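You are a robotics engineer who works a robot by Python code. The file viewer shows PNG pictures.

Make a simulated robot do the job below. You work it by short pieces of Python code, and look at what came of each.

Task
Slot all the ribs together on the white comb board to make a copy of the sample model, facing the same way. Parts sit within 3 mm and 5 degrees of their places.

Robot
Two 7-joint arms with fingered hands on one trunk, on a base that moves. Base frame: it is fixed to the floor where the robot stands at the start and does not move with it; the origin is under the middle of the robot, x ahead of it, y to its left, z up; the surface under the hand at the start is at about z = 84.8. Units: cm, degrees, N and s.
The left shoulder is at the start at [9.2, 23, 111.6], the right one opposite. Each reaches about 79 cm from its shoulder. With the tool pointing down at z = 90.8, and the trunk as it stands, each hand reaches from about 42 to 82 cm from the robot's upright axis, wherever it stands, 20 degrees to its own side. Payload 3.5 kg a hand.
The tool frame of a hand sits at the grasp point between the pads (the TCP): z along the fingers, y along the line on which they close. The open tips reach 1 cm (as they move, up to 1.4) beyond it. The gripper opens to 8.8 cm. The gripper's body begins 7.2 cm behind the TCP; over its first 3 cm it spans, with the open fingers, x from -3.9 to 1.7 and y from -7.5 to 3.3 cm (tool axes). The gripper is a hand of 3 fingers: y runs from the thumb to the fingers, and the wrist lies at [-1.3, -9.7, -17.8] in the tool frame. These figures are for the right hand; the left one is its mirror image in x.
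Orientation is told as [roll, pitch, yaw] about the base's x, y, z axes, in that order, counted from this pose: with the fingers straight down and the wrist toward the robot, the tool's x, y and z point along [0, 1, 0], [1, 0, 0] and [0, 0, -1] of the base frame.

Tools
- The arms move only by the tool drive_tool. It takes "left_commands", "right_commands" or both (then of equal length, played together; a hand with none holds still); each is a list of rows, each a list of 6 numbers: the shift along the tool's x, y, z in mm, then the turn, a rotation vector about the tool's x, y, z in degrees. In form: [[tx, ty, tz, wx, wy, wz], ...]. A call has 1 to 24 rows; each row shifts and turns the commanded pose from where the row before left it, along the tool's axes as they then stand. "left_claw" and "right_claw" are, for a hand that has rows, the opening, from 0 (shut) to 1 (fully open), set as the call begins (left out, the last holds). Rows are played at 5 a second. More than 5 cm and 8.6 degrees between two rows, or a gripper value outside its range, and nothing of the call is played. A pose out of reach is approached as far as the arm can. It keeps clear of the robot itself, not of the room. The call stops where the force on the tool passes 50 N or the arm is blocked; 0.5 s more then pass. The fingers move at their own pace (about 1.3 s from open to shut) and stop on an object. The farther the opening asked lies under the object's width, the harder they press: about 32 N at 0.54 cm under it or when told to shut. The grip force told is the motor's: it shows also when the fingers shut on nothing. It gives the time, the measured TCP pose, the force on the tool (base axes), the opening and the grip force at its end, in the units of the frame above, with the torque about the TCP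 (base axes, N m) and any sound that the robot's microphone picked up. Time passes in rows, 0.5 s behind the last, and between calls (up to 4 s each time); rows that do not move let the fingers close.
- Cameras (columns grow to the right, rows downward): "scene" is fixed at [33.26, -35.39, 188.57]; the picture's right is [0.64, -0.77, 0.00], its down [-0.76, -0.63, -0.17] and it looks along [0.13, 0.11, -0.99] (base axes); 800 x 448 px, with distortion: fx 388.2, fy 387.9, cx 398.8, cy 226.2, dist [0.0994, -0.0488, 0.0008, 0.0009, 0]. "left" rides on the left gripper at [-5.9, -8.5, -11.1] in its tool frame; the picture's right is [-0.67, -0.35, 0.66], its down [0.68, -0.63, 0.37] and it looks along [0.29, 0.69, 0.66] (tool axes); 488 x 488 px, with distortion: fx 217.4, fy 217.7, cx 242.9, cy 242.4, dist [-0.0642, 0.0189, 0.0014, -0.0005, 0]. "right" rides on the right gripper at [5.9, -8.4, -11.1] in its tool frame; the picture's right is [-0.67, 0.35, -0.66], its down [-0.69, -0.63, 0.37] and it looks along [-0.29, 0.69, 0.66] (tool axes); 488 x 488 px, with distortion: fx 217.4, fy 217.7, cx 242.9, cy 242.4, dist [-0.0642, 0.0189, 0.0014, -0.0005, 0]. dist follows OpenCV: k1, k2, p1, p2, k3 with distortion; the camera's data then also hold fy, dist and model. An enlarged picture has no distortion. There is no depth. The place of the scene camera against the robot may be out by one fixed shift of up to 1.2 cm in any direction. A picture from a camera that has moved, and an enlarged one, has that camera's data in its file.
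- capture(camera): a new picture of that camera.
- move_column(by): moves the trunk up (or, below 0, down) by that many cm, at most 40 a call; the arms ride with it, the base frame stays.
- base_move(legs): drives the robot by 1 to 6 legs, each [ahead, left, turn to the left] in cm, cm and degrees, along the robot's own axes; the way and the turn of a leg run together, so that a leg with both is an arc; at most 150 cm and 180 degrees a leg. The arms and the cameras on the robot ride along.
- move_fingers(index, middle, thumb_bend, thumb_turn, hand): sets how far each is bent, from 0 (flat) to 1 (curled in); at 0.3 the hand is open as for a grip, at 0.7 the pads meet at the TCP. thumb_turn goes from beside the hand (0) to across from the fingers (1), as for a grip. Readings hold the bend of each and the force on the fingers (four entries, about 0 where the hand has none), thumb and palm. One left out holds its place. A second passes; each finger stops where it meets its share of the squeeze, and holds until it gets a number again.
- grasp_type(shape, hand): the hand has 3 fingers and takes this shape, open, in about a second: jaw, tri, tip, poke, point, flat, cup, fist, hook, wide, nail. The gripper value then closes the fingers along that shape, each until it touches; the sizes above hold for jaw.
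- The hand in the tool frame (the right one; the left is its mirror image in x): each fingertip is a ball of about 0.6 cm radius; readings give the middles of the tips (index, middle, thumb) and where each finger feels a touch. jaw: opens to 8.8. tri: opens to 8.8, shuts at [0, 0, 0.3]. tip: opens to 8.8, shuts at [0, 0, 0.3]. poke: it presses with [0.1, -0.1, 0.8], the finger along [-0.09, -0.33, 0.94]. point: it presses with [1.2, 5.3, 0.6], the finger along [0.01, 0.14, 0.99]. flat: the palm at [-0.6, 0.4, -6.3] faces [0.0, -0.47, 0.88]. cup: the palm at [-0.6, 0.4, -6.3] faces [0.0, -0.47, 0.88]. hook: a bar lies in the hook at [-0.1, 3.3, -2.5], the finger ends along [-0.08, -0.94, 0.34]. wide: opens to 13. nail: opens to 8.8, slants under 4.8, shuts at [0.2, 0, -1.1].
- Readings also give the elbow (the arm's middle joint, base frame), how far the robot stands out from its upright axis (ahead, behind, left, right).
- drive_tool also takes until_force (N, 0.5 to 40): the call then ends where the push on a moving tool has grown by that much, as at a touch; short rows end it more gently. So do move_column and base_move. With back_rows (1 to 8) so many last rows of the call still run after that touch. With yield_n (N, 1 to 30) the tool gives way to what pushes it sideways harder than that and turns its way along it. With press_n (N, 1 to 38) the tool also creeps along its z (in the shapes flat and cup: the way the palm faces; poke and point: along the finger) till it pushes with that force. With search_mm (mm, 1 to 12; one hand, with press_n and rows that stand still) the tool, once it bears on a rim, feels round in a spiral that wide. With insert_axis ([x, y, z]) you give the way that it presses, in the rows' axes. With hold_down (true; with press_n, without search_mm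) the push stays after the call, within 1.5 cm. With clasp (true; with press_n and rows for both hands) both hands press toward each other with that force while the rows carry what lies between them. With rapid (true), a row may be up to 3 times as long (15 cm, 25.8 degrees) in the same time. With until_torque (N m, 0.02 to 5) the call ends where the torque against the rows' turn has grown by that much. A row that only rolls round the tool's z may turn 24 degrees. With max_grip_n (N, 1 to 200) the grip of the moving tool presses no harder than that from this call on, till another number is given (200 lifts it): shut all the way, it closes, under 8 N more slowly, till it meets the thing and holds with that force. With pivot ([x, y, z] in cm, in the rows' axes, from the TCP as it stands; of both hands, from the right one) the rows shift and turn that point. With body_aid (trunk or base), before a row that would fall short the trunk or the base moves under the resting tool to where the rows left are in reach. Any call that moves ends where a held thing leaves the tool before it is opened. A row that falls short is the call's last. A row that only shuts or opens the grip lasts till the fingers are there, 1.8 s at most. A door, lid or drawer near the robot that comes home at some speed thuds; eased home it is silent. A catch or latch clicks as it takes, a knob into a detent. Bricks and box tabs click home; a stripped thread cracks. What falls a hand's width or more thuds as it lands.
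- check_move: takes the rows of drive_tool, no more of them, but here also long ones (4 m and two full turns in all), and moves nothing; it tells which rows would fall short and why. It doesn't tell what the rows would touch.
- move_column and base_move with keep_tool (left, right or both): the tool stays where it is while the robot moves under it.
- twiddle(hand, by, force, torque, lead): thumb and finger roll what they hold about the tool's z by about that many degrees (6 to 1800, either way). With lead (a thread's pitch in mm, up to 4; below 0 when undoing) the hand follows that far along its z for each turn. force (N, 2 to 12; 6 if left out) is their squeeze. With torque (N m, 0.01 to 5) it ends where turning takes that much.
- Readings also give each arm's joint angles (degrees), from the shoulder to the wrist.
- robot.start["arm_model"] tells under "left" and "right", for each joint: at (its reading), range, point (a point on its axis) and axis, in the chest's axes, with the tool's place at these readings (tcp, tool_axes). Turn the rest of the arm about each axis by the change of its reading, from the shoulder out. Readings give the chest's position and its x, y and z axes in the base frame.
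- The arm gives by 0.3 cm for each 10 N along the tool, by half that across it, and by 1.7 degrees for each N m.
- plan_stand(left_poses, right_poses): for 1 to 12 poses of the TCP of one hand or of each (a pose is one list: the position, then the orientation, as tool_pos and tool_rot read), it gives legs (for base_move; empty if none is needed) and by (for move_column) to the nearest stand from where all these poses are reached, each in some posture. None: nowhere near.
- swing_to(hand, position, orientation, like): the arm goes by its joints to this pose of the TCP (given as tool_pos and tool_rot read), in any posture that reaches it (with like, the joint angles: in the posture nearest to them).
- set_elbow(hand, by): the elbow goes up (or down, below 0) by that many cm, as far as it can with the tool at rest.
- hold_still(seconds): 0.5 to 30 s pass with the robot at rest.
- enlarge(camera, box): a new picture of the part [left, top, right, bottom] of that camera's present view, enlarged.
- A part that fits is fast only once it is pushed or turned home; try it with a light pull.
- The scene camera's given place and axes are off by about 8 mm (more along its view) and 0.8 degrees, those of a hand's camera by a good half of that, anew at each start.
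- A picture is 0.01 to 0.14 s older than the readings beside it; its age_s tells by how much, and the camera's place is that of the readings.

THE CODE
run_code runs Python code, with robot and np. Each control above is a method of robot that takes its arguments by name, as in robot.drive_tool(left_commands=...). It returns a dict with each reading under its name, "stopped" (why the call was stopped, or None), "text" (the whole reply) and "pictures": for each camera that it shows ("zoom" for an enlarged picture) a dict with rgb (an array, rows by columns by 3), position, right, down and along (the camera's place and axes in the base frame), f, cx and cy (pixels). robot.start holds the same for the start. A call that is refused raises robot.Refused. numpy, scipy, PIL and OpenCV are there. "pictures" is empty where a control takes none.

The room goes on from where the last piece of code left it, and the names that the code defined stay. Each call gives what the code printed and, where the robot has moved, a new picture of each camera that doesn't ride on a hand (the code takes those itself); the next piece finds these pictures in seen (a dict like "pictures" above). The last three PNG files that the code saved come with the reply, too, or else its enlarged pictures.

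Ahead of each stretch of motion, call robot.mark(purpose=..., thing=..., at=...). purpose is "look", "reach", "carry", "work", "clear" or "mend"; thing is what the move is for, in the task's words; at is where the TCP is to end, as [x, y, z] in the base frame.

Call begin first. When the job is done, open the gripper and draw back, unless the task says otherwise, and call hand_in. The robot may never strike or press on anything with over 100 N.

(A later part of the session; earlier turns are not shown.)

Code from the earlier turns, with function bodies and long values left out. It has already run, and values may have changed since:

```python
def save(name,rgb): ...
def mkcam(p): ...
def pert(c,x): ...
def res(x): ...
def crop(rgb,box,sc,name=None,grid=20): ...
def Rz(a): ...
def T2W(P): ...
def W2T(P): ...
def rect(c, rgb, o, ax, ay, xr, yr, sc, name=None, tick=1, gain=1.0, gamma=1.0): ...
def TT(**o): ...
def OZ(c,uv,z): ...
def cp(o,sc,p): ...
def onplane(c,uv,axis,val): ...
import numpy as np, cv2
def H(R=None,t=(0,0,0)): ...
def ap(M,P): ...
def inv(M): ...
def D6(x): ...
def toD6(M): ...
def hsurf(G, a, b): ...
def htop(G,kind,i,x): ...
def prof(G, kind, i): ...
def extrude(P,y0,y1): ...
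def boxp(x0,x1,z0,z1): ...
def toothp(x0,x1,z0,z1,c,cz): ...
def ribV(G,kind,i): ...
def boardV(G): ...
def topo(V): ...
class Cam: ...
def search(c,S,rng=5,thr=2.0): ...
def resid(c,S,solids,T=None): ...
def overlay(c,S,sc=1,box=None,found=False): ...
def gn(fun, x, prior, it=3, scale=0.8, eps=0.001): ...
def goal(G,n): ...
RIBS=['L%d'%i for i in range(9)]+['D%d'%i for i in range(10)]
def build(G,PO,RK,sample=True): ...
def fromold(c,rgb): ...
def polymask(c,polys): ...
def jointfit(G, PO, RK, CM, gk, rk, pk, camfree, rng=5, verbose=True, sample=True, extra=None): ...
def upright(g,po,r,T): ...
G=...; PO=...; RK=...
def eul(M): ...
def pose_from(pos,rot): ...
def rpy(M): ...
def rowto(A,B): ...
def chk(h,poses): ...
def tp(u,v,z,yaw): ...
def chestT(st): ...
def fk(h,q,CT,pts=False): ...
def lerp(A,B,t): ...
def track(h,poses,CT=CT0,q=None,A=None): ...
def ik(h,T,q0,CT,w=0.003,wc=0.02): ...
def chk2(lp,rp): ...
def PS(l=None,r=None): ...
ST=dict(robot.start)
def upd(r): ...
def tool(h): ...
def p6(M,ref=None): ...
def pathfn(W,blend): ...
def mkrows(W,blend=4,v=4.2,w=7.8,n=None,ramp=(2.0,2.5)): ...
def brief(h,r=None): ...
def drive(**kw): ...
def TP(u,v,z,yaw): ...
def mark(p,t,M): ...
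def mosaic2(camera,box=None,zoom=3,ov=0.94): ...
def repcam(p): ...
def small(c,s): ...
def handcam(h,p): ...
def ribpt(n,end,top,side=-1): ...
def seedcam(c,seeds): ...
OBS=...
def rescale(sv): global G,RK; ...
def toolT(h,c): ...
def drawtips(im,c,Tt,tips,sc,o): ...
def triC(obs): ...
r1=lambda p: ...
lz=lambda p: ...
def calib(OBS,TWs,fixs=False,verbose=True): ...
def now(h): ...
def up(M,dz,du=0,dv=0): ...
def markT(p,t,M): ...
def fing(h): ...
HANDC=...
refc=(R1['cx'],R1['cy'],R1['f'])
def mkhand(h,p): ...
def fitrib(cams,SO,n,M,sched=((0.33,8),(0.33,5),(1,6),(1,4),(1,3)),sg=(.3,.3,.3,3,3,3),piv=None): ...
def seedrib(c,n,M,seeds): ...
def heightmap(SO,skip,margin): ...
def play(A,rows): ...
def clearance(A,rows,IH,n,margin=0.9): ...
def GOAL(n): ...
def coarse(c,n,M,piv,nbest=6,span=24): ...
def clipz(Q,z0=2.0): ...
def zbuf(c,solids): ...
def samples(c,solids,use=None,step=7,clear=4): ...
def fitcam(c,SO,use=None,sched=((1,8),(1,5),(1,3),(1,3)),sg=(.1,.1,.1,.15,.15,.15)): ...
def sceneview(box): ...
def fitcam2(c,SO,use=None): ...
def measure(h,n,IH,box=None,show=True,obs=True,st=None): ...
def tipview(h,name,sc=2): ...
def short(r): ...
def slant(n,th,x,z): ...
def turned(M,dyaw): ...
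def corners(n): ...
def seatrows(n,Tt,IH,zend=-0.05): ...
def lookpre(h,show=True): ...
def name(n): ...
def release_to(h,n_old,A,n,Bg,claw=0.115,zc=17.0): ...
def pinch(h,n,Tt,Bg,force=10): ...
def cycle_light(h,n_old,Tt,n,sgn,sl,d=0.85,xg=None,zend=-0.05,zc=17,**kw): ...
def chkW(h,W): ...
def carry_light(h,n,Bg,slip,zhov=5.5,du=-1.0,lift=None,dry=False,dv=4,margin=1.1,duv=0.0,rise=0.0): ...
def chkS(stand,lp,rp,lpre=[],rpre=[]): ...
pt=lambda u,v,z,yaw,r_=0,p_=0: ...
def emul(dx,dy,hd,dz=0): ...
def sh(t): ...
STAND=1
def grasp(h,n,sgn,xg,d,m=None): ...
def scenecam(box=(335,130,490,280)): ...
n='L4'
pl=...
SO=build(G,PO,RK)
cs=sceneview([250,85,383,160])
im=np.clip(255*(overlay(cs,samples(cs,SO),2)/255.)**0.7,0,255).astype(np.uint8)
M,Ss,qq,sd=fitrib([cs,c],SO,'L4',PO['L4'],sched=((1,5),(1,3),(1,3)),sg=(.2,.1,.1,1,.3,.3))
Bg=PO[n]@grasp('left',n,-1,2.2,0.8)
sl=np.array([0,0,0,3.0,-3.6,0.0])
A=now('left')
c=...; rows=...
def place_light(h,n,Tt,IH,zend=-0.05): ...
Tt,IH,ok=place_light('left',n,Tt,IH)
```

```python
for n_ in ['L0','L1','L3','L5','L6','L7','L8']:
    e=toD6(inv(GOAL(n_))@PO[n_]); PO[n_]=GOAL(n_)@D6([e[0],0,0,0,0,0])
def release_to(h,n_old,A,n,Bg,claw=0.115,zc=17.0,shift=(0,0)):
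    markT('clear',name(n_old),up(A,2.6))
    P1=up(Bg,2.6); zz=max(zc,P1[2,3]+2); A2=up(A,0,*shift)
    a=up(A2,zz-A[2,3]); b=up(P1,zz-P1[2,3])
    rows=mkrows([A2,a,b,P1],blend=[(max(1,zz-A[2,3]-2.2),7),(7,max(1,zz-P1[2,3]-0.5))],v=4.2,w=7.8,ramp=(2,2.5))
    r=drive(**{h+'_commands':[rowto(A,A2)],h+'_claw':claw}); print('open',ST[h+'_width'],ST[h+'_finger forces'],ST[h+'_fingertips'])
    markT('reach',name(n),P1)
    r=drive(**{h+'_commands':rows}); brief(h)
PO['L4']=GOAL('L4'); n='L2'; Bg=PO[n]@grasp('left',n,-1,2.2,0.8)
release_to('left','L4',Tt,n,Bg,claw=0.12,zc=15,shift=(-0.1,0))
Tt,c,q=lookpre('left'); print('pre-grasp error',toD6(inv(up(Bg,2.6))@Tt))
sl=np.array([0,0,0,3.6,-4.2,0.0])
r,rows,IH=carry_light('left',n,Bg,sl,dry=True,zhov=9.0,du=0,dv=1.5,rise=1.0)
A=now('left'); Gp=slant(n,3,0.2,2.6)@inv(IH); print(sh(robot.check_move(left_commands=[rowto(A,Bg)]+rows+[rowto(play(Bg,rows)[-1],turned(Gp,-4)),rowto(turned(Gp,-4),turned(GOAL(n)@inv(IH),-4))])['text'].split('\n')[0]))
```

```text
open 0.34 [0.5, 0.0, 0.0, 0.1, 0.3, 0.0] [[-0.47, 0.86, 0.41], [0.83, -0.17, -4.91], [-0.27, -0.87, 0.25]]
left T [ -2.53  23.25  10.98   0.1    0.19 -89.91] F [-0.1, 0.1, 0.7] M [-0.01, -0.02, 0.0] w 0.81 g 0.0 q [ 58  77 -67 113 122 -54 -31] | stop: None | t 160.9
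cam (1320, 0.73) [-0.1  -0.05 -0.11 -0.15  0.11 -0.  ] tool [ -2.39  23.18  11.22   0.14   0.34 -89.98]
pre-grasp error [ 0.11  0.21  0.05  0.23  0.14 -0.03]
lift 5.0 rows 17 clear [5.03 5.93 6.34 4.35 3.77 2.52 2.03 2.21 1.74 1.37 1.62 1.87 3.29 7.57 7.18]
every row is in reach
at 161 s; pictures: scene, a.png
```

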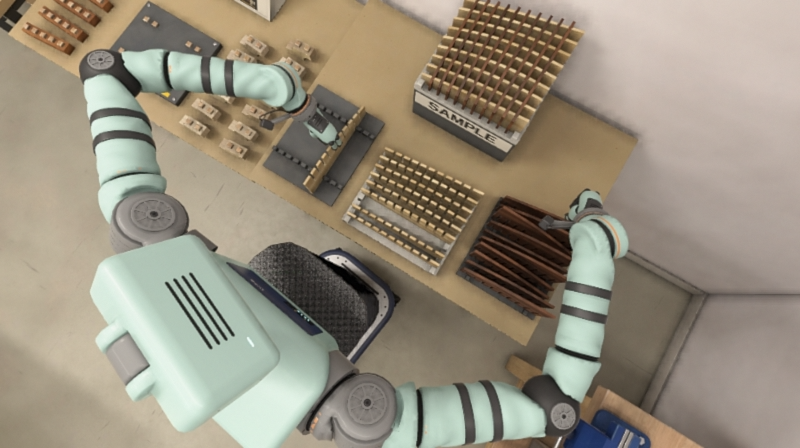

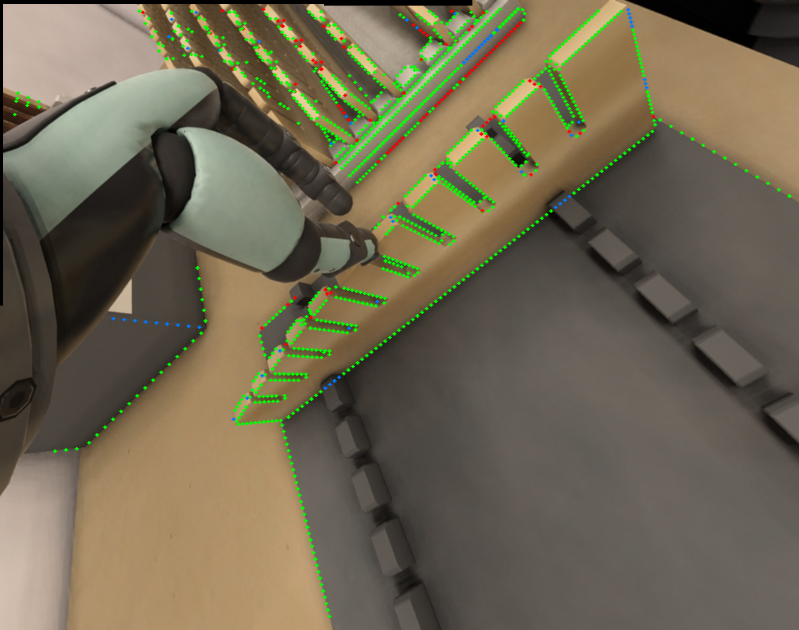

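```python
ok=False
if pinch('left',n,Tt,Bg):
    r,rows,IH=carry_light('left',n,Bg,sl,zhov=9.0,du=0,dv=1.5,rise=1.0,lift=7.5)
    if r:
        Tt,IH,c=measure('left',n,IH); corners(n)
        Tt,IH,ok=place_light('left',n,Tt,IH,zend=0.05); fing('left')
print(ok)
```

```text
left T [ -2.56  23.51   8.56   0.1    0.19 -89.91] F [-0.9, -0.2, 0.8] M [-0.02, -0.01, 0.0] w 0.81 g 0.1 q [ 55  75 -67 111 120 -52 -33] | stop: None | t 162.5
left T [ -2.58  23.46   8.43   0.1    0.19 -89.91] F [0.4, 0.5, -0.4] M [-0.02, 0.02, 0.0] w 0.0 g 10.0 q [ 55  75 -67 111 120 -52 -33] | stop: None | t 163.6
tips [[-0.06, 0.64, 0.39], [0.79, -0.25, -4.41], [0.01, -0.64, 0.23]] ff [10.0, 0.1, 0.0, 0.1, 9.9, 0.0] bend [0.67, 0.96, 0.7, 1.0] {'left_touch': [[-0.16, 0.42, 0.4], None, [0.06, -0.2, 0.31]]}
lift 7.5 rows 18 clear [7.78 8.22 8.41 5.41 3.99 3.41 3.28 2.64 2.63 2.06 2.12 2.16 3.4  7.58 7.18]
left T [-9.45 -3.93 18.7   0.89 -3.6  -0.01] F [0.1, 0.5, -0.7] M [0.02, -0.01, 0.0] w 0.0 g 9.9 q [ 107   19  -88  112  101 -116  164] | stop: None | t 167.8
tips [[-0.08, 0.57, 0.39], [0.67, -0.27, -4.98], [0.01, -0.58, 0.21]] ff [10.6, 0.1, 0.0, 0.1, 10.6, 0.1] bend [0.67, 1.0, 0.7, 1.0] {'left_touch': [[-0.08, 0.28, 0.37], None, [-0.03, -0.29, 0.31]]}
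cam (2704, 0.79) [-0.1   0.08  0.08 -0.05 -0.06 -0.1 ] rib (720, 0.89) slip [ 0.02  0.12 -0.01  0.11  1.09 -1.65]
rib vs goal [ 0.07  0.01  9.78  0.04 -2.25 -1.87]
low corner [0.09 0.45 9.24] tall corner [ 0.05 -0.44 10.32] tilt 0.04
left T [-9.15 -3.9  12.24  0.39 -3.4   2.09] F [0.4, 0.5, -1.3] M [0.01, 0.01, 0.06] w 0.0 g 9.8 q [  98   14  -94  109   92 -115  167] | stop: None | t 170.0
cam (3377, 0.77) [-0.15  0.03  0.11 -0.09  0.05  0.09] rib (732, 0.83) slip [ 0.    0.   -0.   -0.27 -0.52  0.08]
rib vs goal [ 0.17  0.09  3.3  -0.31 -3.22  0.26]
low corner [0.19 0.03 2.53] tall corner [0.15 0.16 4.07] tilt -0.31
left T [-9.3  -4.1   8.86  3.49 -3.9   1.19] F [-0.2, -0.2, -0.6] M [-0.01, -0.02, 0.01] w 0.0 g 10.5 q [  96   10  -97  104   90 -115  166] | stop: None | t 172.9
cam (3806, 0.73) [-0.27  0.09  0.02 -0.01 -0.11 -0.07] rib (722, 0.7) slip [ 0.02 -0.    0.    0.23 -0.14  0.25]
rib vs goal [ 0.02  0.02  0.05  0.37 -0.23  0.03]
low corner [ 0.02  0.01 -0.01] tall corner [0.02 0.03 0.1 ] tilt 0.37
tips [[-0.08, 0.73, 0.45], [0.67, -0.27, -4.98], [-0.1, -0.58, 0.29]] ff [10.7, 0.1, 0.0, 0.1, 10.7, 0.0] bend [0.67, 1.0, 0.7, 1.0] {'left_touch': [[-0.13, 0.29, 0.39], None, [-0.1, -0.24, 0.31]]}
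True
at 173 s; pictures: scene, a.png
```

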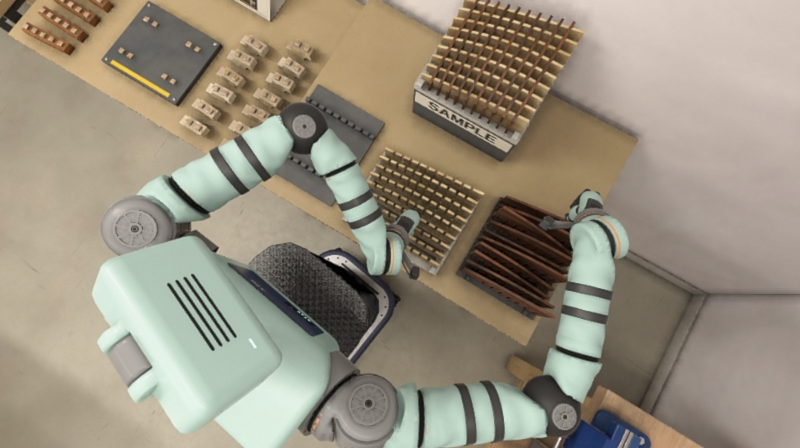

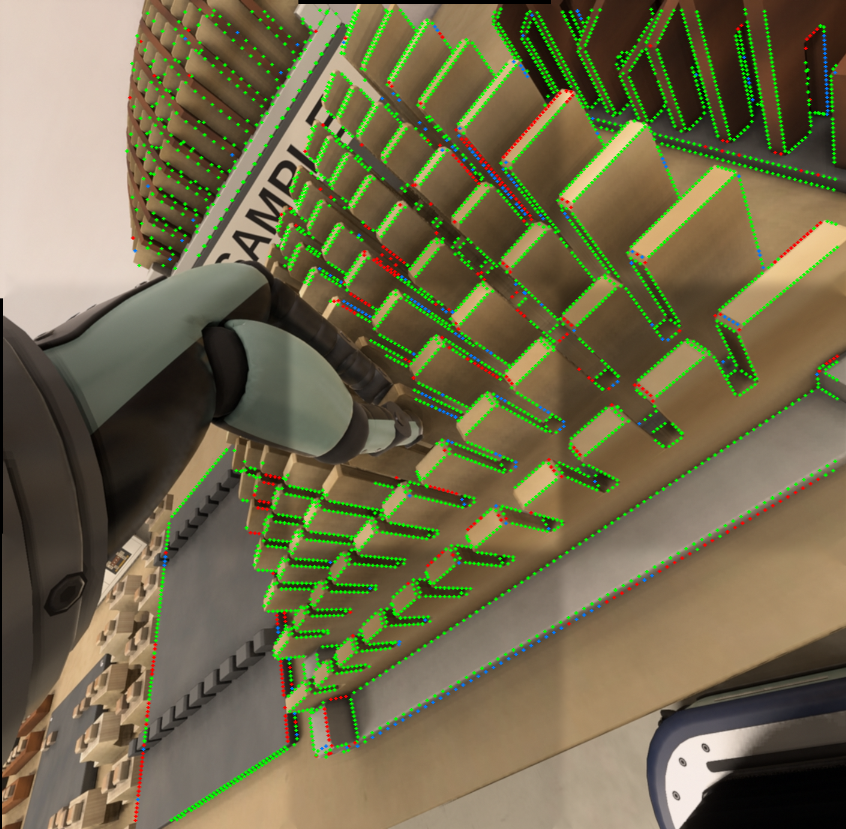

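```python
PO['L2']=GOAL('L2'); A2=up(Tt,0,-0.15,0); park=pt(-4,31,23,-70)
markT('clear',name('L2'),park)
r=drive(left_commands=[rowto(Tt,A2),[0.]*6],left_claw=0.135); print(ST['left_width'],ST['left_finger forces'],ST['left_fingertips'])
lr=mkrows([A2,up(A2,11),park],blend=[(7,8)])
n='D9'; Bg=PO[n]@grasp('right',n,-1,G['p']/2,0.85); P1=up(Bg,2.6)
rr=[[0.]*6]*(len(lr)-6)+mkrows([now('right'),P1],n=6)
r=drive(left_commands=lr,right_commands=rr); brief('left'); brief('right')
Tt,c,q=lookpre('right'); print('pre-grasp error',toD6(inv(P1)@Tt))
pL=mosaic2('left',[60,60,488,420]); cL=mkhand('left',pL); SO=build(G,PO,RK); print(fitcam2(cL,SO))
cs=scenecam()
for n_ in RIBS[:9]:
    M,Ss,qq,sd=fitrib([cs,cL],SO,n_,GOAL(n_),sched=((1,5),(1,3),(1,3)),sg=(.2,.1,.1,1,.3,.3)); e=toD6(inv(GOAL(n_))@M); print(n_,qq,e)
    M,Ss,qq,sd=fitrib([cs,cL],SO,n_,GOAL(n_),sched=((1,5),(1,3),(1,3)),sg=(.2,.03,.005,.3,.005,.1)); PO[n_]=M; print('    ',qq,toD6(inv(GOAL(n_))@M))
SO=build(G,PO,RK); save('b.png',overlay(cL,search(cL,samples(cL,SO),3),0.8)); save('c.png',overlay(cs,{},1.0))
```

```text
0.33 [0.0, 0.0, 0.1, 0.0, 0.0, 0.1] [[-0.08, 1.01, 0.41], [0.67, -0.27, -4.98], [-0.01, -0.98, 0.28]]
left T [ -4.1   31.2   22.86  -0.3    0.09 -69.91] F [0.6, 0.3, 0.1] M [-0.01, -0.01, -0.01] w 1.11 g 0.1 q [ 63 103 -61 124 135 -54 -20] | stop: None | t 177.9
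right T [ 10.35 -33.48  14.15  -0.21  -0.2    0.09] F [-0.3, 0.3, -0.2] M [0.01, -0.02, 0.01] w 0.97 g 0.0 q [ 58  63 -51  80  84 -63  39] | stop: None | t 177.9
cam (1598, 0.93) [-0.14  0.02  0.01  0.03  0.08  0.08] tool [ 10.39 -33.39  14.09  -0.14  -0.28   0.01]
pre-grasp error [ 0.32 -0.08 -0.14 -0.19 -0.14  0.07]
(1743, 0.75)
L0 (270, 0.92) [-0.05 -0.01  0.05  0.07  0.03 -0.03]
     (272, 0.91) [-0.05 -0.    0.    0.07  0.   -0.03]
L1 (298, 0.94) [-0.05 -0.    0.05  0.06  0.01  0.01]
     (302, 0.9) [-0.05  0.01  0.    0.07  0.    0.01]
L2 (320, 0.91) [-0.05  0.01  0.06  0.18 -0.01  0.06]
     (319, 0.87) [-0.05  0.02  0.    0.18  0.    0.07]
L3 (347, 0.87) [-0.04 -0.02  0.07  0.09 -0.04  0.01]
     (346, 0.85) [-0.05 -0.01  0.    0.08  0.    0.01]
L4 (336, 0.89) [ 0.05  0.02  0.06  0.11 -0.04 -0.05]
     (342, 0.87) [ 0.05  0.03  0.    0.09  0.   -0.04]
L5 (327, 0.92) [-0.03 -0.    0.08  0.04 -0.09  0.  ]
     (318, 0.91) [-0.04  0.01  0.    0.01  0.    0.02]
L6 (325, 0.93) [-0.02 -0.04  0.08  0.02 -0.08  0.01]
     (331, 0.89) [-0.03 -0.02  0.   -0.02  0.    0.03]
L7 (343, 0.9) [-0.04 -0.02  0.08  0.02 -0.1   0.  ]
     (343, 0.88) [-0.06 -0.01  0.   -0.02  0.    0.03]
L8 (385, 0.84) [ 0.05 -0.02  0.08  0.06 -0.03  0.03]
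     (356, 0.84) [ 0.04 -0.01  0.   -0.01  0.    0.03]
at 178 s; pictures: scene, a.png, b.png, c.png
```

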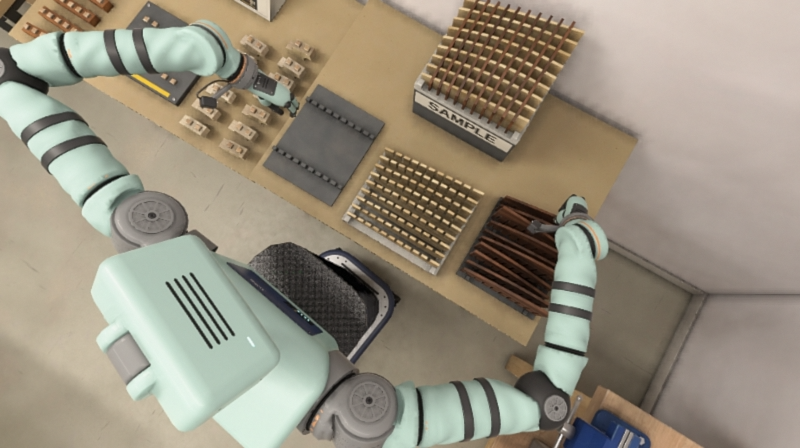

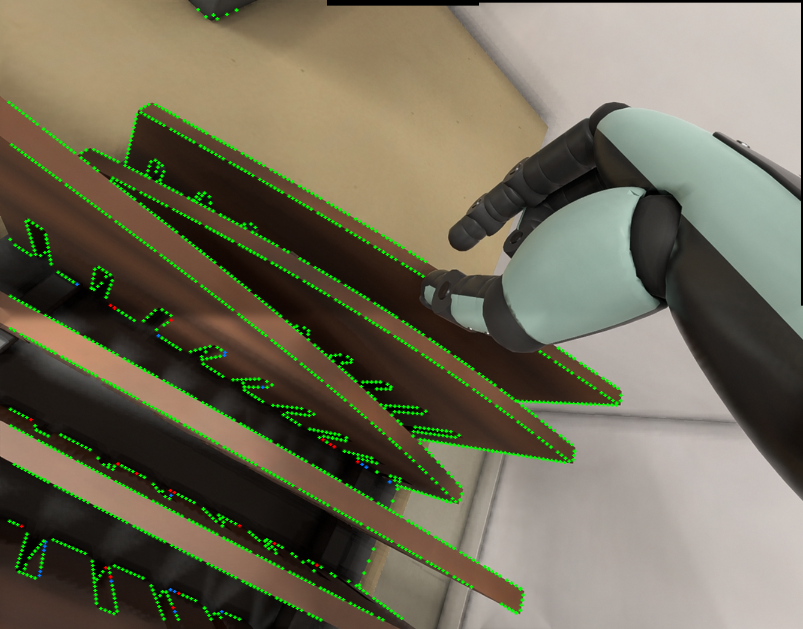

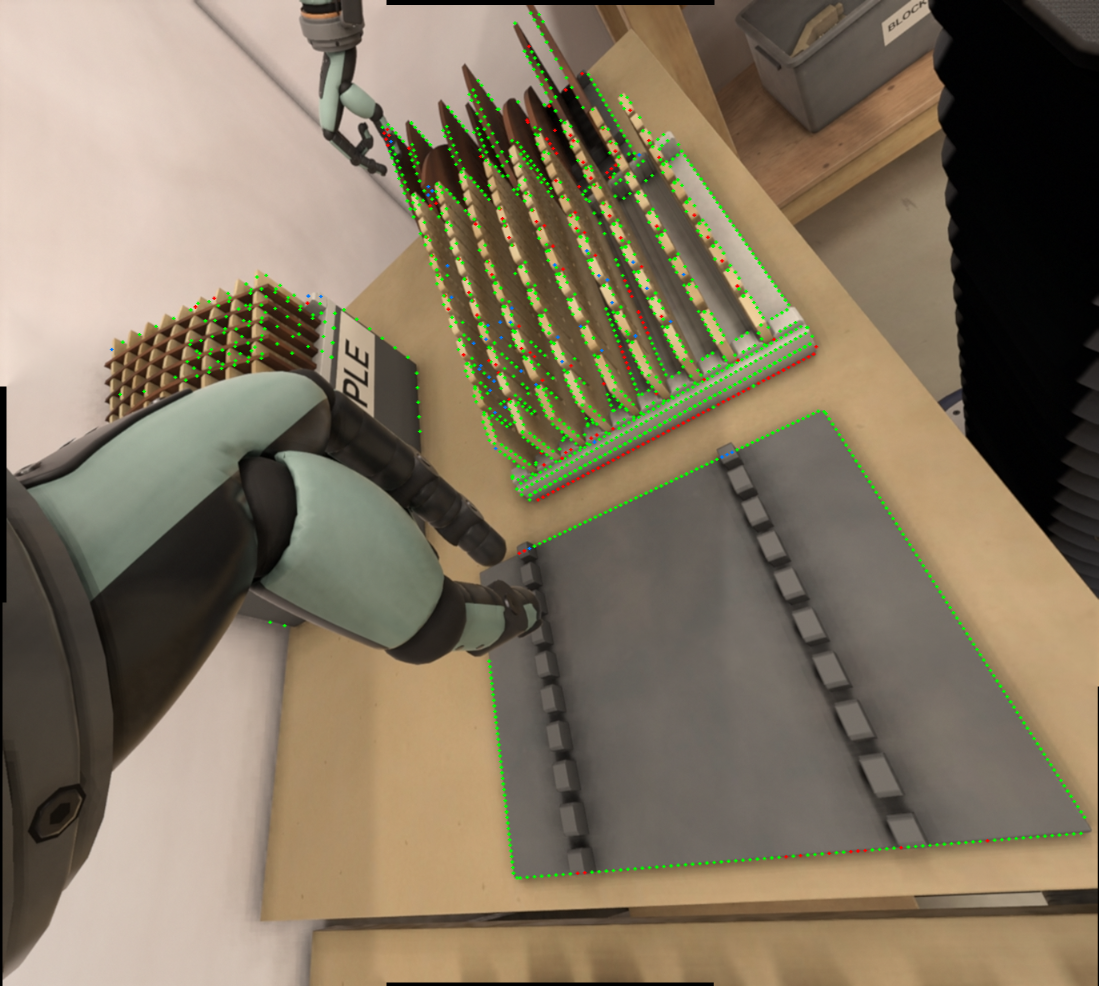

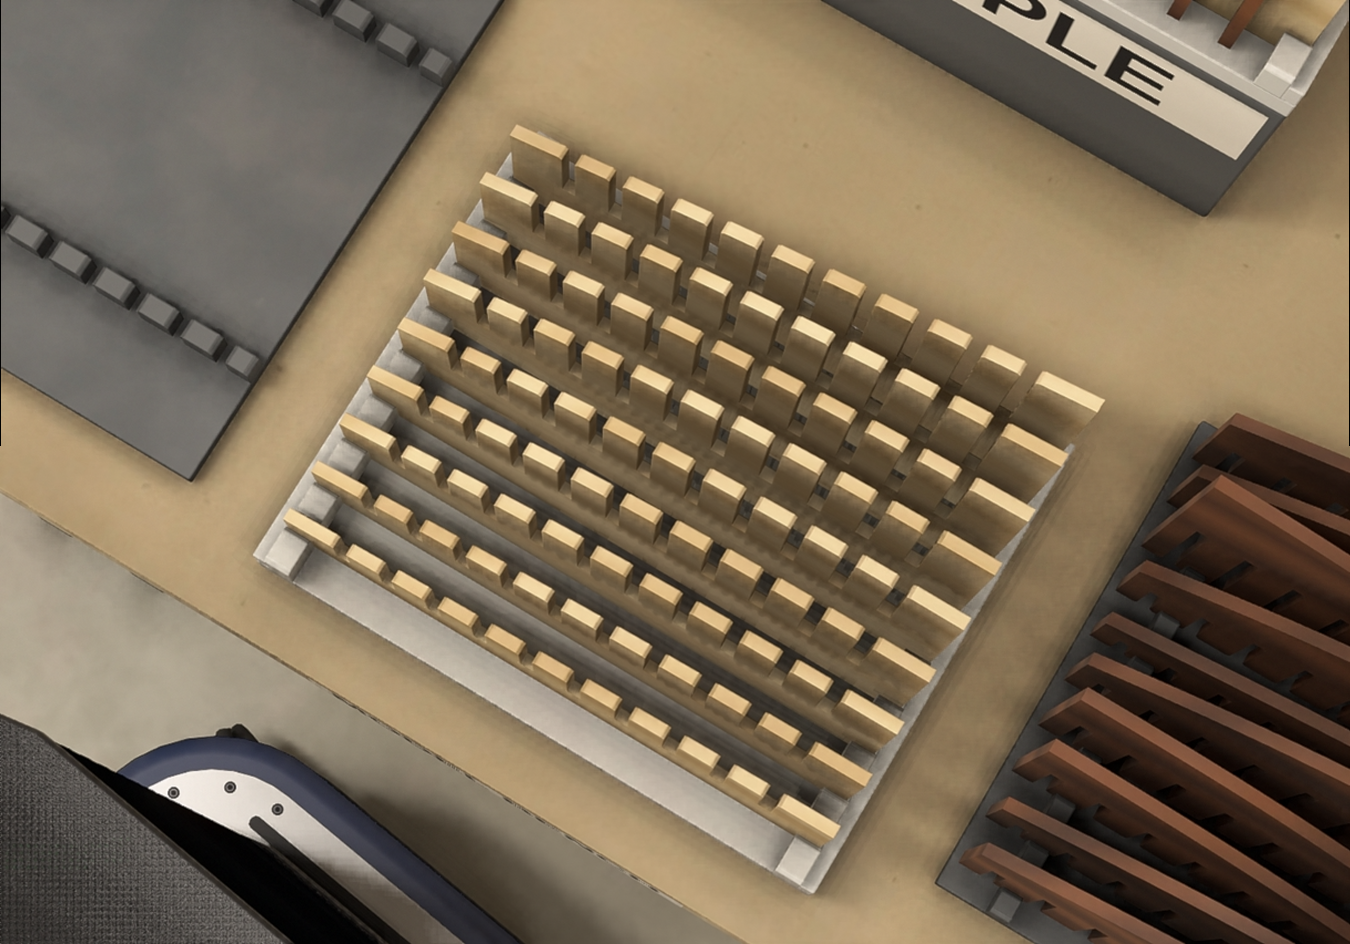

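```python
def hcross(n): return np.array([htop(G,'D',int(n[1:]),(i-4)*G['p']) for i in range(9)])
def carry_dark(h,n,Bg,slip,dry=False,lift=None,margin=1.1,extra=1.6):
    A=Bg; IH=D6(slip)@inv(Bg)@PO[n]
    Gp=up(GOAL(n),hcross(n).max()+extra)@inv(IH)
    for lf in ([lift] if lift else np.arange(6,20,0.5)):
        top=up(A,lf+1.5); W1=up(Gp,max(top[2,3]-Gp[2,3],0.8),dv=-1.5)
        rows=mkrows([A,top,W1,Gp],blend=[(2.5,3),(3,3)],v=4.4,w=6.6,ramp=(3,3.5))
        cl=clearance(A,rows,IH,n,margin); XY=np.array([np.linalg.norm(M[:2,3]-A[:2,3]) for M in play(A,rows)[::3]])
        k0=np.argmax(XY>0.25)
        if cl[k0:-2].min()>1.3: break
    print('lift',lf,'rows',len(rows),'clear',cl[k0:])
    if dry or len(rows)>24 or cl[k0:-2].min()<1.0: return None,rows,IH
    markT('carry',name(n),Gp)
    r=drive(**{h+'_commands':rows}); brief(h); fing(h); return r,rows,IH
def crossings(n):
    E=inv(GOAL(n))@PO[n]; hc=hcross(n); xs=(np.arange(9)-4)*G['p']; out=[]
    for i in(0,8):
        P=np.array([(xs[i],0,0),(xs[i],0,hc[i]/2)]); out.append(ap(E,P)-P)
    out=np.array(out); print('near foot',out[0,0],'slot top y %.2f'%out[0,1,1],'| far foot',out[1,0],'slot top y %.2f'%out[1,1,1],'| rot',toD6(E)[3:],'| h8 %.1f'%hc.max()); return out
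XD=G['p']/2
sd_=np.array([0,0,0,3.2,0,0.])
r,rows,IH=carry_dark('right',n,Bg,sd_,dry=True)
A=now('right'); print(sh(robot.check_move(right_commands=[rowto(A,Bg)]+rows[:22]+[rowto(play(Bg,rows[:22])[-1],GOAL(n)@inv(IH))])['text'].split('\n')[0]))
```

```text
lift 12.0 rows 20 clear [1.72 1.33 1.52 1.82 2.12 2.31 2.51 2.59 2.78 2.87 3.07 4.63 2.31 1.48 1.25 0.94]
every row is in reach
at 178 s; pictures: scene
```

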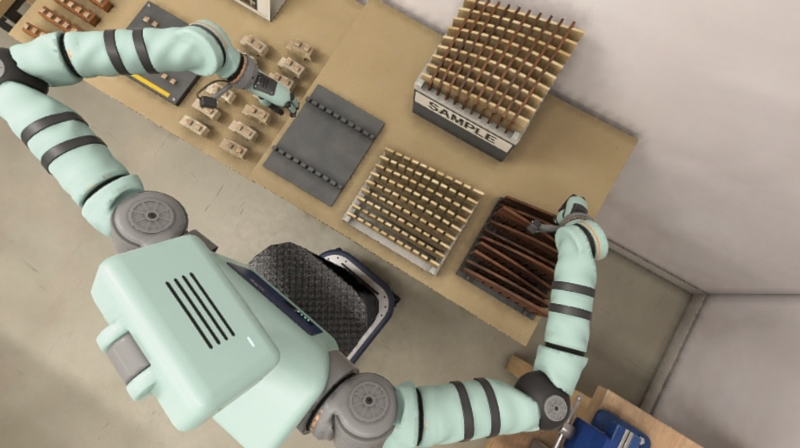

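```python
if pinch('right',n,Tt,Bg):
    r,rows,IH=carry_dark('right',n,Bg,sd_,lift=13,extra=2.0)
    if r: Tt,IH,c=measure('right',n,IH); crossings(n); print('slip vs grasp',toD6(IH@grasp('right',n,-1,XD,0.85)),'pinch in rib',inv(IH)[:3,3])
```

```text
right T [ 10.57 -34.02  11.27  -0.21  -0.2    0.09] F [-0.4, 0.2, -0.1] M [0.0, 0.02, -0.05] w 0.97 g 0.0 q [ 56  61 -51  77  82 -60  37] | stop: None | t 179.6
right T [ 10.58 -34.03  11.24  -0.21  -0.2    0.09] F [0.7, 0.0, 0.8] M [0.01, -0.02, -0.01] w 0.0 g 9.8 q [ 56  61 -51  77  81 -60  37] | stop: None | t 180.5
tips [[0.04, 0.37, 0.4], [-0.75, -0.25, -4.27], [-0.03, -0.9, 0.16]] ff [8.9, 0.0, 0.0, 0.1, 8.7, 0.0] bend [0.68, 0.95, 0.68, 1.0] {'right_touch': [[0.15, 0.08, 0.36], None, [-0.08, -0.5, 0.17]]}
lift 13 rows 20 clear [2.62 2.22 2.37 2.63 2.89 3.18 3.2  3.24 3.4  3.45 3.6  5.12 2.77 1.9  1.65 1.34]
right T [ -3.08 -13.12  27.01   0.5   -3.09  89.99] F [-0.1, 0.3, -0.8] M [0.0, 0.02, 0.0] w 0.0 g 10.4 q [ 66  59 -40  97 145 -99 -16] | stop: None | t 185.5
tips [[0.04, 0.37, 0.4], [-0.8, -0.18, -4.86], [-0.04, -0.89, 0.29]] ff [9.7, 0.0, 0.0, 0.1, 9.7, 0.0] bend [0.68, 1.0, 0.68, 1.0] {'right_touch': [[0.15, 0.14, 0.4], None, [0.0, -0.54, 0.33]]}
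cam (2451, 0.82) [-0.19  0.01  0.03 -0.01  0.11  0.02] rib (634, 0.94) slip [-0.15 -0.14  0.04 -0.28 -0.48  5.18]
rib vs goal [-0.12 -0.51 15.33 -0.34 -0.07  5.12]
near foot [-0.08 -1.36 15.32] slot top y -1.34 | far foot [-0.15  0.35 15.33] slot top y 0.39 | rot [-0.34 -0.07  5.12] | h8 13.5
slip vs grasp [ 0.15 -0.14 -0.05  3.48 -0.34 -5.2 ] pinch in rib [ 1.41  0.18 10.63]
at 186 s; pictures: scene, a.png
```

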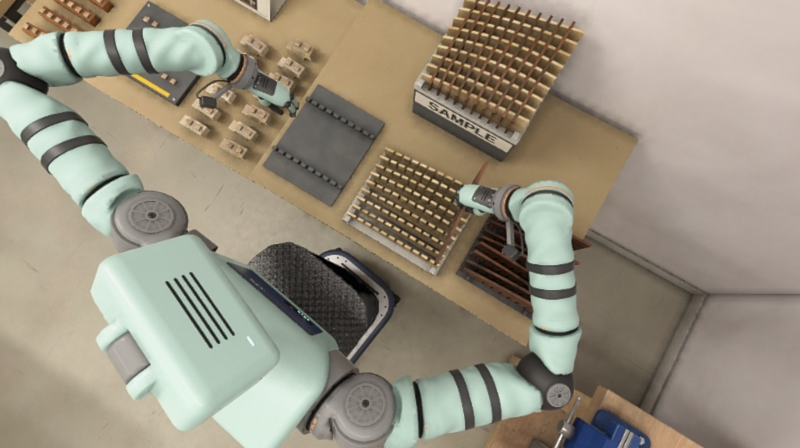

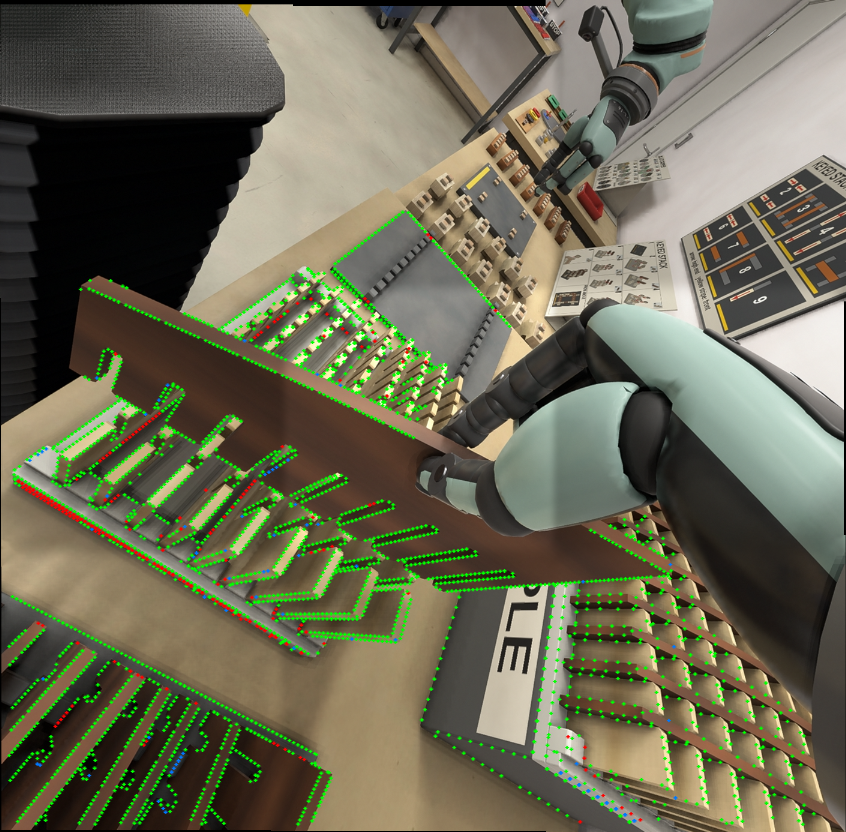

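```python
def goto_dark(h,n,Tt,IH,z,v=0.6,w=1.6,force=None,show=True,purpose='carry',first=None):
    Gp=up(GOAL(n),z)@inv(IH); markT(purpose,name(n),Gp); dz=Tt[2,3]-Gp[2,3]
    if first is None: rows=mkrows([Tt,Gp],v=v,w=w)
    else:
        Wm=up(Gp,dz-first); rows=[rowto(Tt,Wm)]+mkrows([Wm,Gp],v=v,ramp=(1.5,1.5))
    kw={h+'_commands':rows}
    if force: kw['until_force']=force
    r=drive(**kw); brief(h)
    Tt,IH,c=measure(h,n,IH,show=show); d=crossings(n); return Tt,IH,d,r
Tt,IH,d,r=goto_dark('right',n,Tt,IH,hcross(n).max()+0.45)
```

```text
right T [ -2.89 -12.67  25.66  -0.1   -3.19  85.09] F [0.4, -0.1, 0.2] M [-0.02, -0.01, 0.01] w 0.0 g 9.9 q [ 64  59 -39 100 139 -94 -14] | stop: None | t 187.0
cam (2453, 0.82) [-0.02  0.05  0.09 -0.04  0.07  0.07] rib (664, 0.95) slip [-0.    0.01 -0.01 -1.35  0.1  -2.14]
rib vs goal [ 0.11 -0.24 13.97 -1.64 -0.39 -1.89]
near foot [ 0.11  0.07 13.9 ] slot top y 0.17 | far foot [ 0.1  -0.55 14.04] slot top y -0.36 | rot [-1.64 -0.39 -1.89] | h8 13.5
at 187 s; pictures: scene, a.png
```

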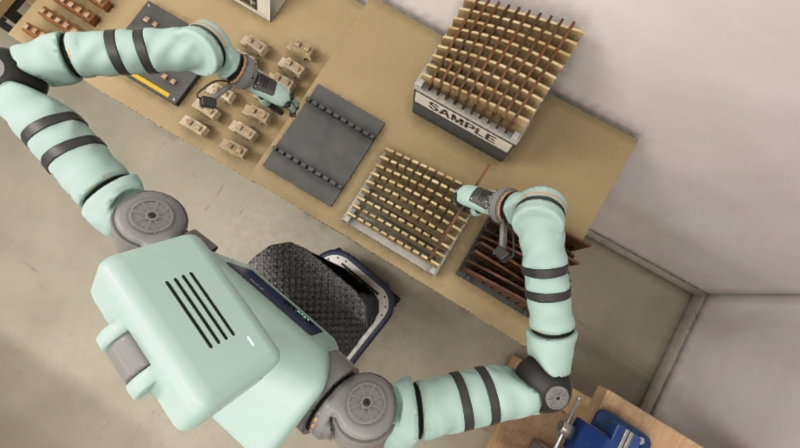

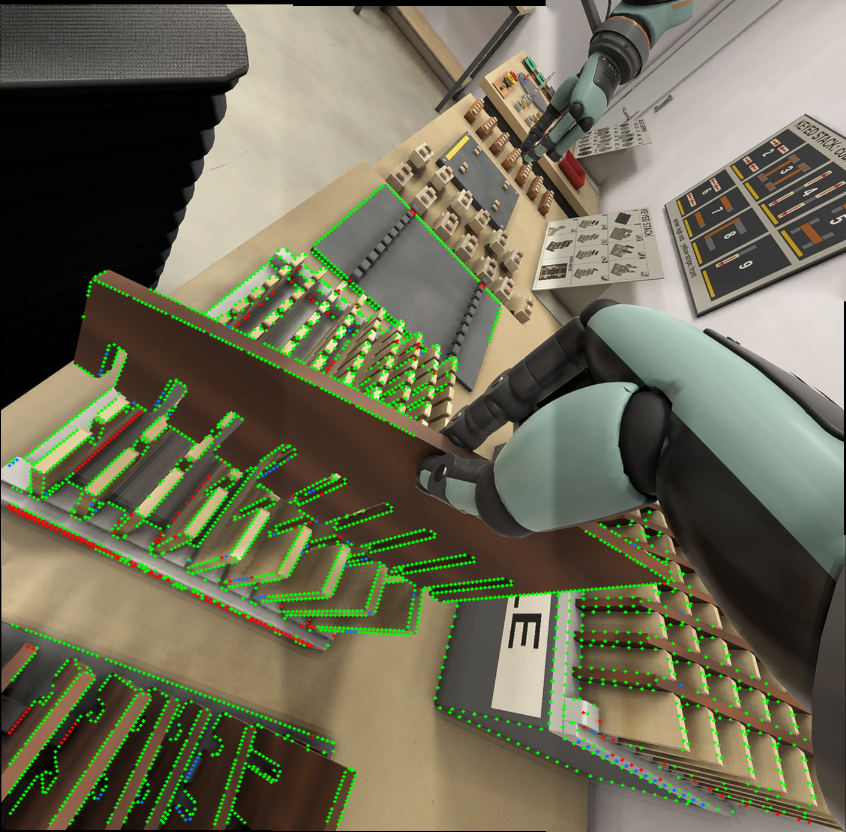

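```python
Tt,IH,d,r=goto_dark('right',n,Tt,IH,hcross(n).max()+0.2,v=0.2,w=0.6)
```

```text
right T [ -2.92 -12.77  25.45   0.7   -4.79  87.09] F [-0.4, -0.6, -0.9] M [0.03, 0.0, 0.03] w 0.0 g 9.4 q [ 63  58 -39  98 141 -95 -16] | stop: None | t 188.7
cam (2419, 0.82) [-0.09 -0.03  0.1  -0.02  0.2  -0.12] rib (654, 0.96) slip [ 0.    0.01 -0.01 -0.26 -0.02  0.11]
rib vs goal [-0.    0.02 13.76 -0.17  0.01  0.23]
near foot [-0.   -0.02 13.76] slot top y -0.01 | far foot [-0.    0.06 13.75] slot top y 0.08 | rot [-0.17  0.01  0.23] | h8 13.5
at 189 s; pictures: scene, a.png
```

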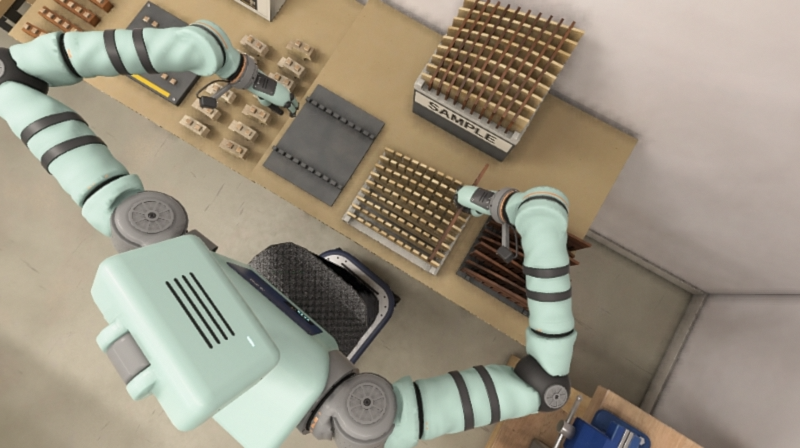

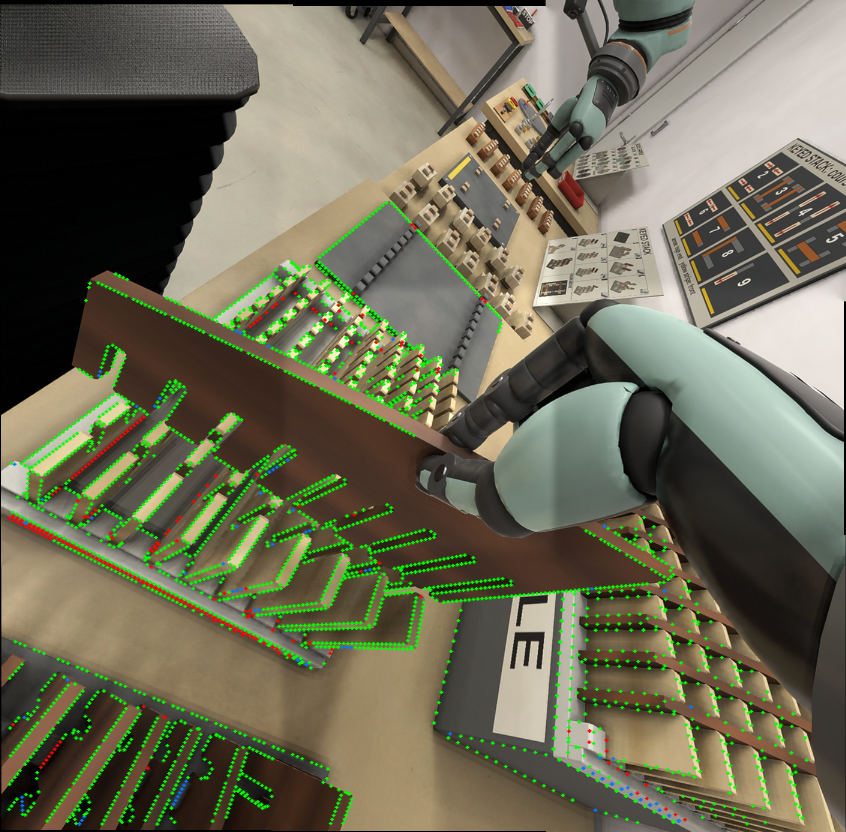

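```python
def measure(h,n,IH,box=None,show=True,obs=True,st=None):
    st=STAND if st is None else st
    p=mosaic2(h,box or ([0,60,440,488] if h=='right' else [48,60,488,488])); c=mkhand(h,p); T0=c.T.copy()
    PO[n]=toolT(h,c)@IH; piv=inv(IH)[:3,3]; SO=build(G,PO,RK)
    qc=fitcam2(c,SO,use=lambda k_:k_!=n); PO[n]=toolT(h,c)@IH
    M,Ss,qq,sd=fitrib([c],SO,n,PO[n],piv=piv,sched=((1,10),(1,6),(1,4),(1,3))); best=(M,qq)
    if qq[1]<0.7:
        for M0 in [PO[n]]+coarse(c,n,PO[n],piv,span=14):
            M,Ss,qq,sd=fitrib([c],SO,n,M0,piv=piv)
            if qq[1]>best[1][1]: best=(M,qq)
            if qq[1]>0.75: break
    IH2=inv(toolT(h,c))@best[0]; PO[n]=best[0]; SO=build(G,PO,RK)
    S,cov,qc=fitcam(c,SO,use=lambda k_:k_!=n,sched=((1,4),(1,3)))
    Tt=toolT(h,c); PO[n]=Tt@IH2
    if obs and qc[1]>0.7: OBS.append(dict(h=h,rep=repcam(p),T=c.T,tool=tool(h),st=st))
    print('cam',qc,toD6(inv(T0)@c.T),'rib',best[1],'slip',toD6(inv(IH@H(None,piv))@IH2@H(None,piv)))
    global QUAL; QUAL=(qc[1],best[1][1])
    if show:
        SO=build(G,PO,RK); save('a.png',overlay(c,search(c,samples(c,SO),3),0.6))
    return Tt,IH2,c
Tt,IH,d,r=goto_dark('right',n,Tt,IH,hcross(n).max()/2+0.45,v=0.5,force=2.5,first=0.05); fing('right')
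```

```text
right T [ -3.15 -12.72  18.88   0.7   -4.79  86.49] F [-0.2, 0.5, -0.5] M [0.04, 0.01, 0.0] w 0.0 g 9.9 q [ 55  56 -39  99 133 -90 -22] | stop: None | t 192.4
cam (2556, 0.8) [-0.05  0.01  0.13 -0.08  0.18  0.03] rib (463, 0.93) slip [ 0.   -0.    0.01 -0.02 -0.23 -0.06]
near foot [-0.02  0.06  7.19] slot top y 0.07 | far foot [-0.02 -0.07  7.24] slot top y -0.04 | rot [-0.25 -0.15 -0.38] | h8 13.5
tips [[0.04, 0.37, 0.4], [-0.8, -0.18, -4.86], [-0.01, -0.79, 0.15]] ff [10.7, 0.0, 0.1, 0.0, 10.7, 0.0] bend [0.67, 1.0, 0.68, 1.0] {'right_touch': [[0.08, 0.14, 0.42], None, [0.06, -0.48, 0.27]]}
at 192 s; pictures: scene, a.png
```

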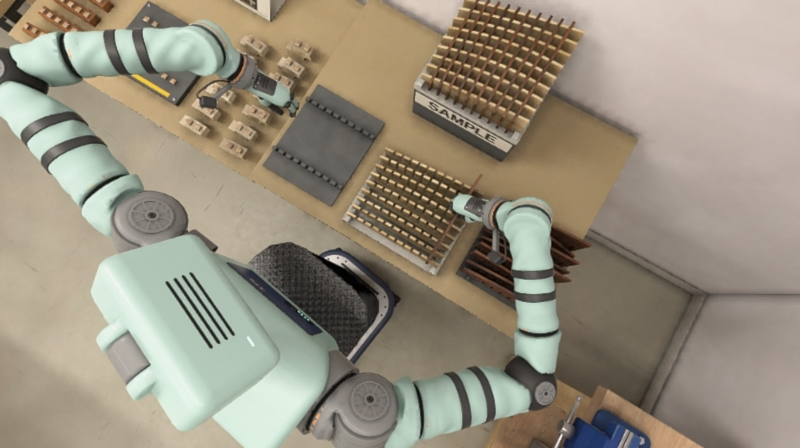

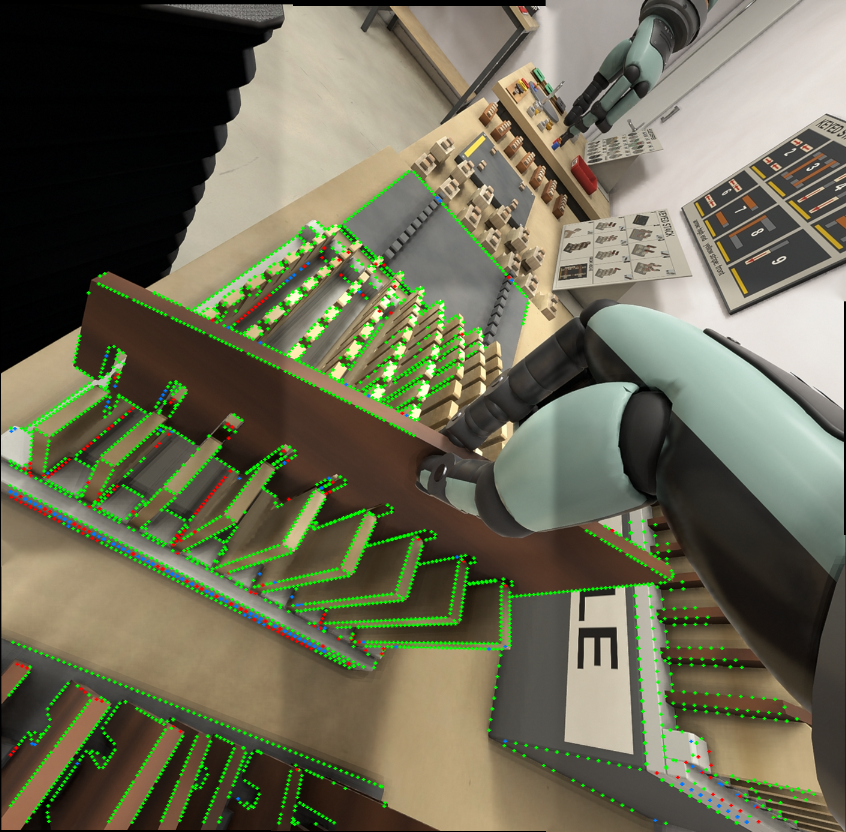

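```python
Tt,IH,d,r=goto_dark('right',n,Tt,IH,-0.05,v=0.5,force=5,first=0.05,purpose='work'); fing('right')
```

```text
right T [ -2.95 -12.74  11.7    1.1   -5.19  86.89] F [-0.1, 0.4, -0.7] M [-0.04, 0.01, -0.02] w 0.0 g 9.4 q [ 48  51 -40  95 127 -87 -30] | stop: None | t 196.1
cam (2954, 0.56) [-0.04 -0.01  0.08  0.02  0.05 -0.03] rib (277, 0.94) slip [-0.02  0.01 -0.01 -0.19 -0.09 -0.3 ]
near foot [0.02 0.04 0.1 ] slot top y 0.04 | far foot [ 0.02 -0.    0.05] slot top y -0.01 | rot [ 0.06  0.14 -0.14] | h8 13.5
tips [[0.04, 0.37, 0.4], [-0.8, -0.18, -4.86], [-0.01, -0.79, 0.15]] ff [10.8, 0.0, 0.0, 0.0, 10.8, 0.0] bend [0.67, 1.0, 0.68, 1.0] {'right_touch': [[0.08, 0.09, 0.38], None, [0.11, -0.45, 0.33]]}
at 196 s; pictures: scene, a.png
```

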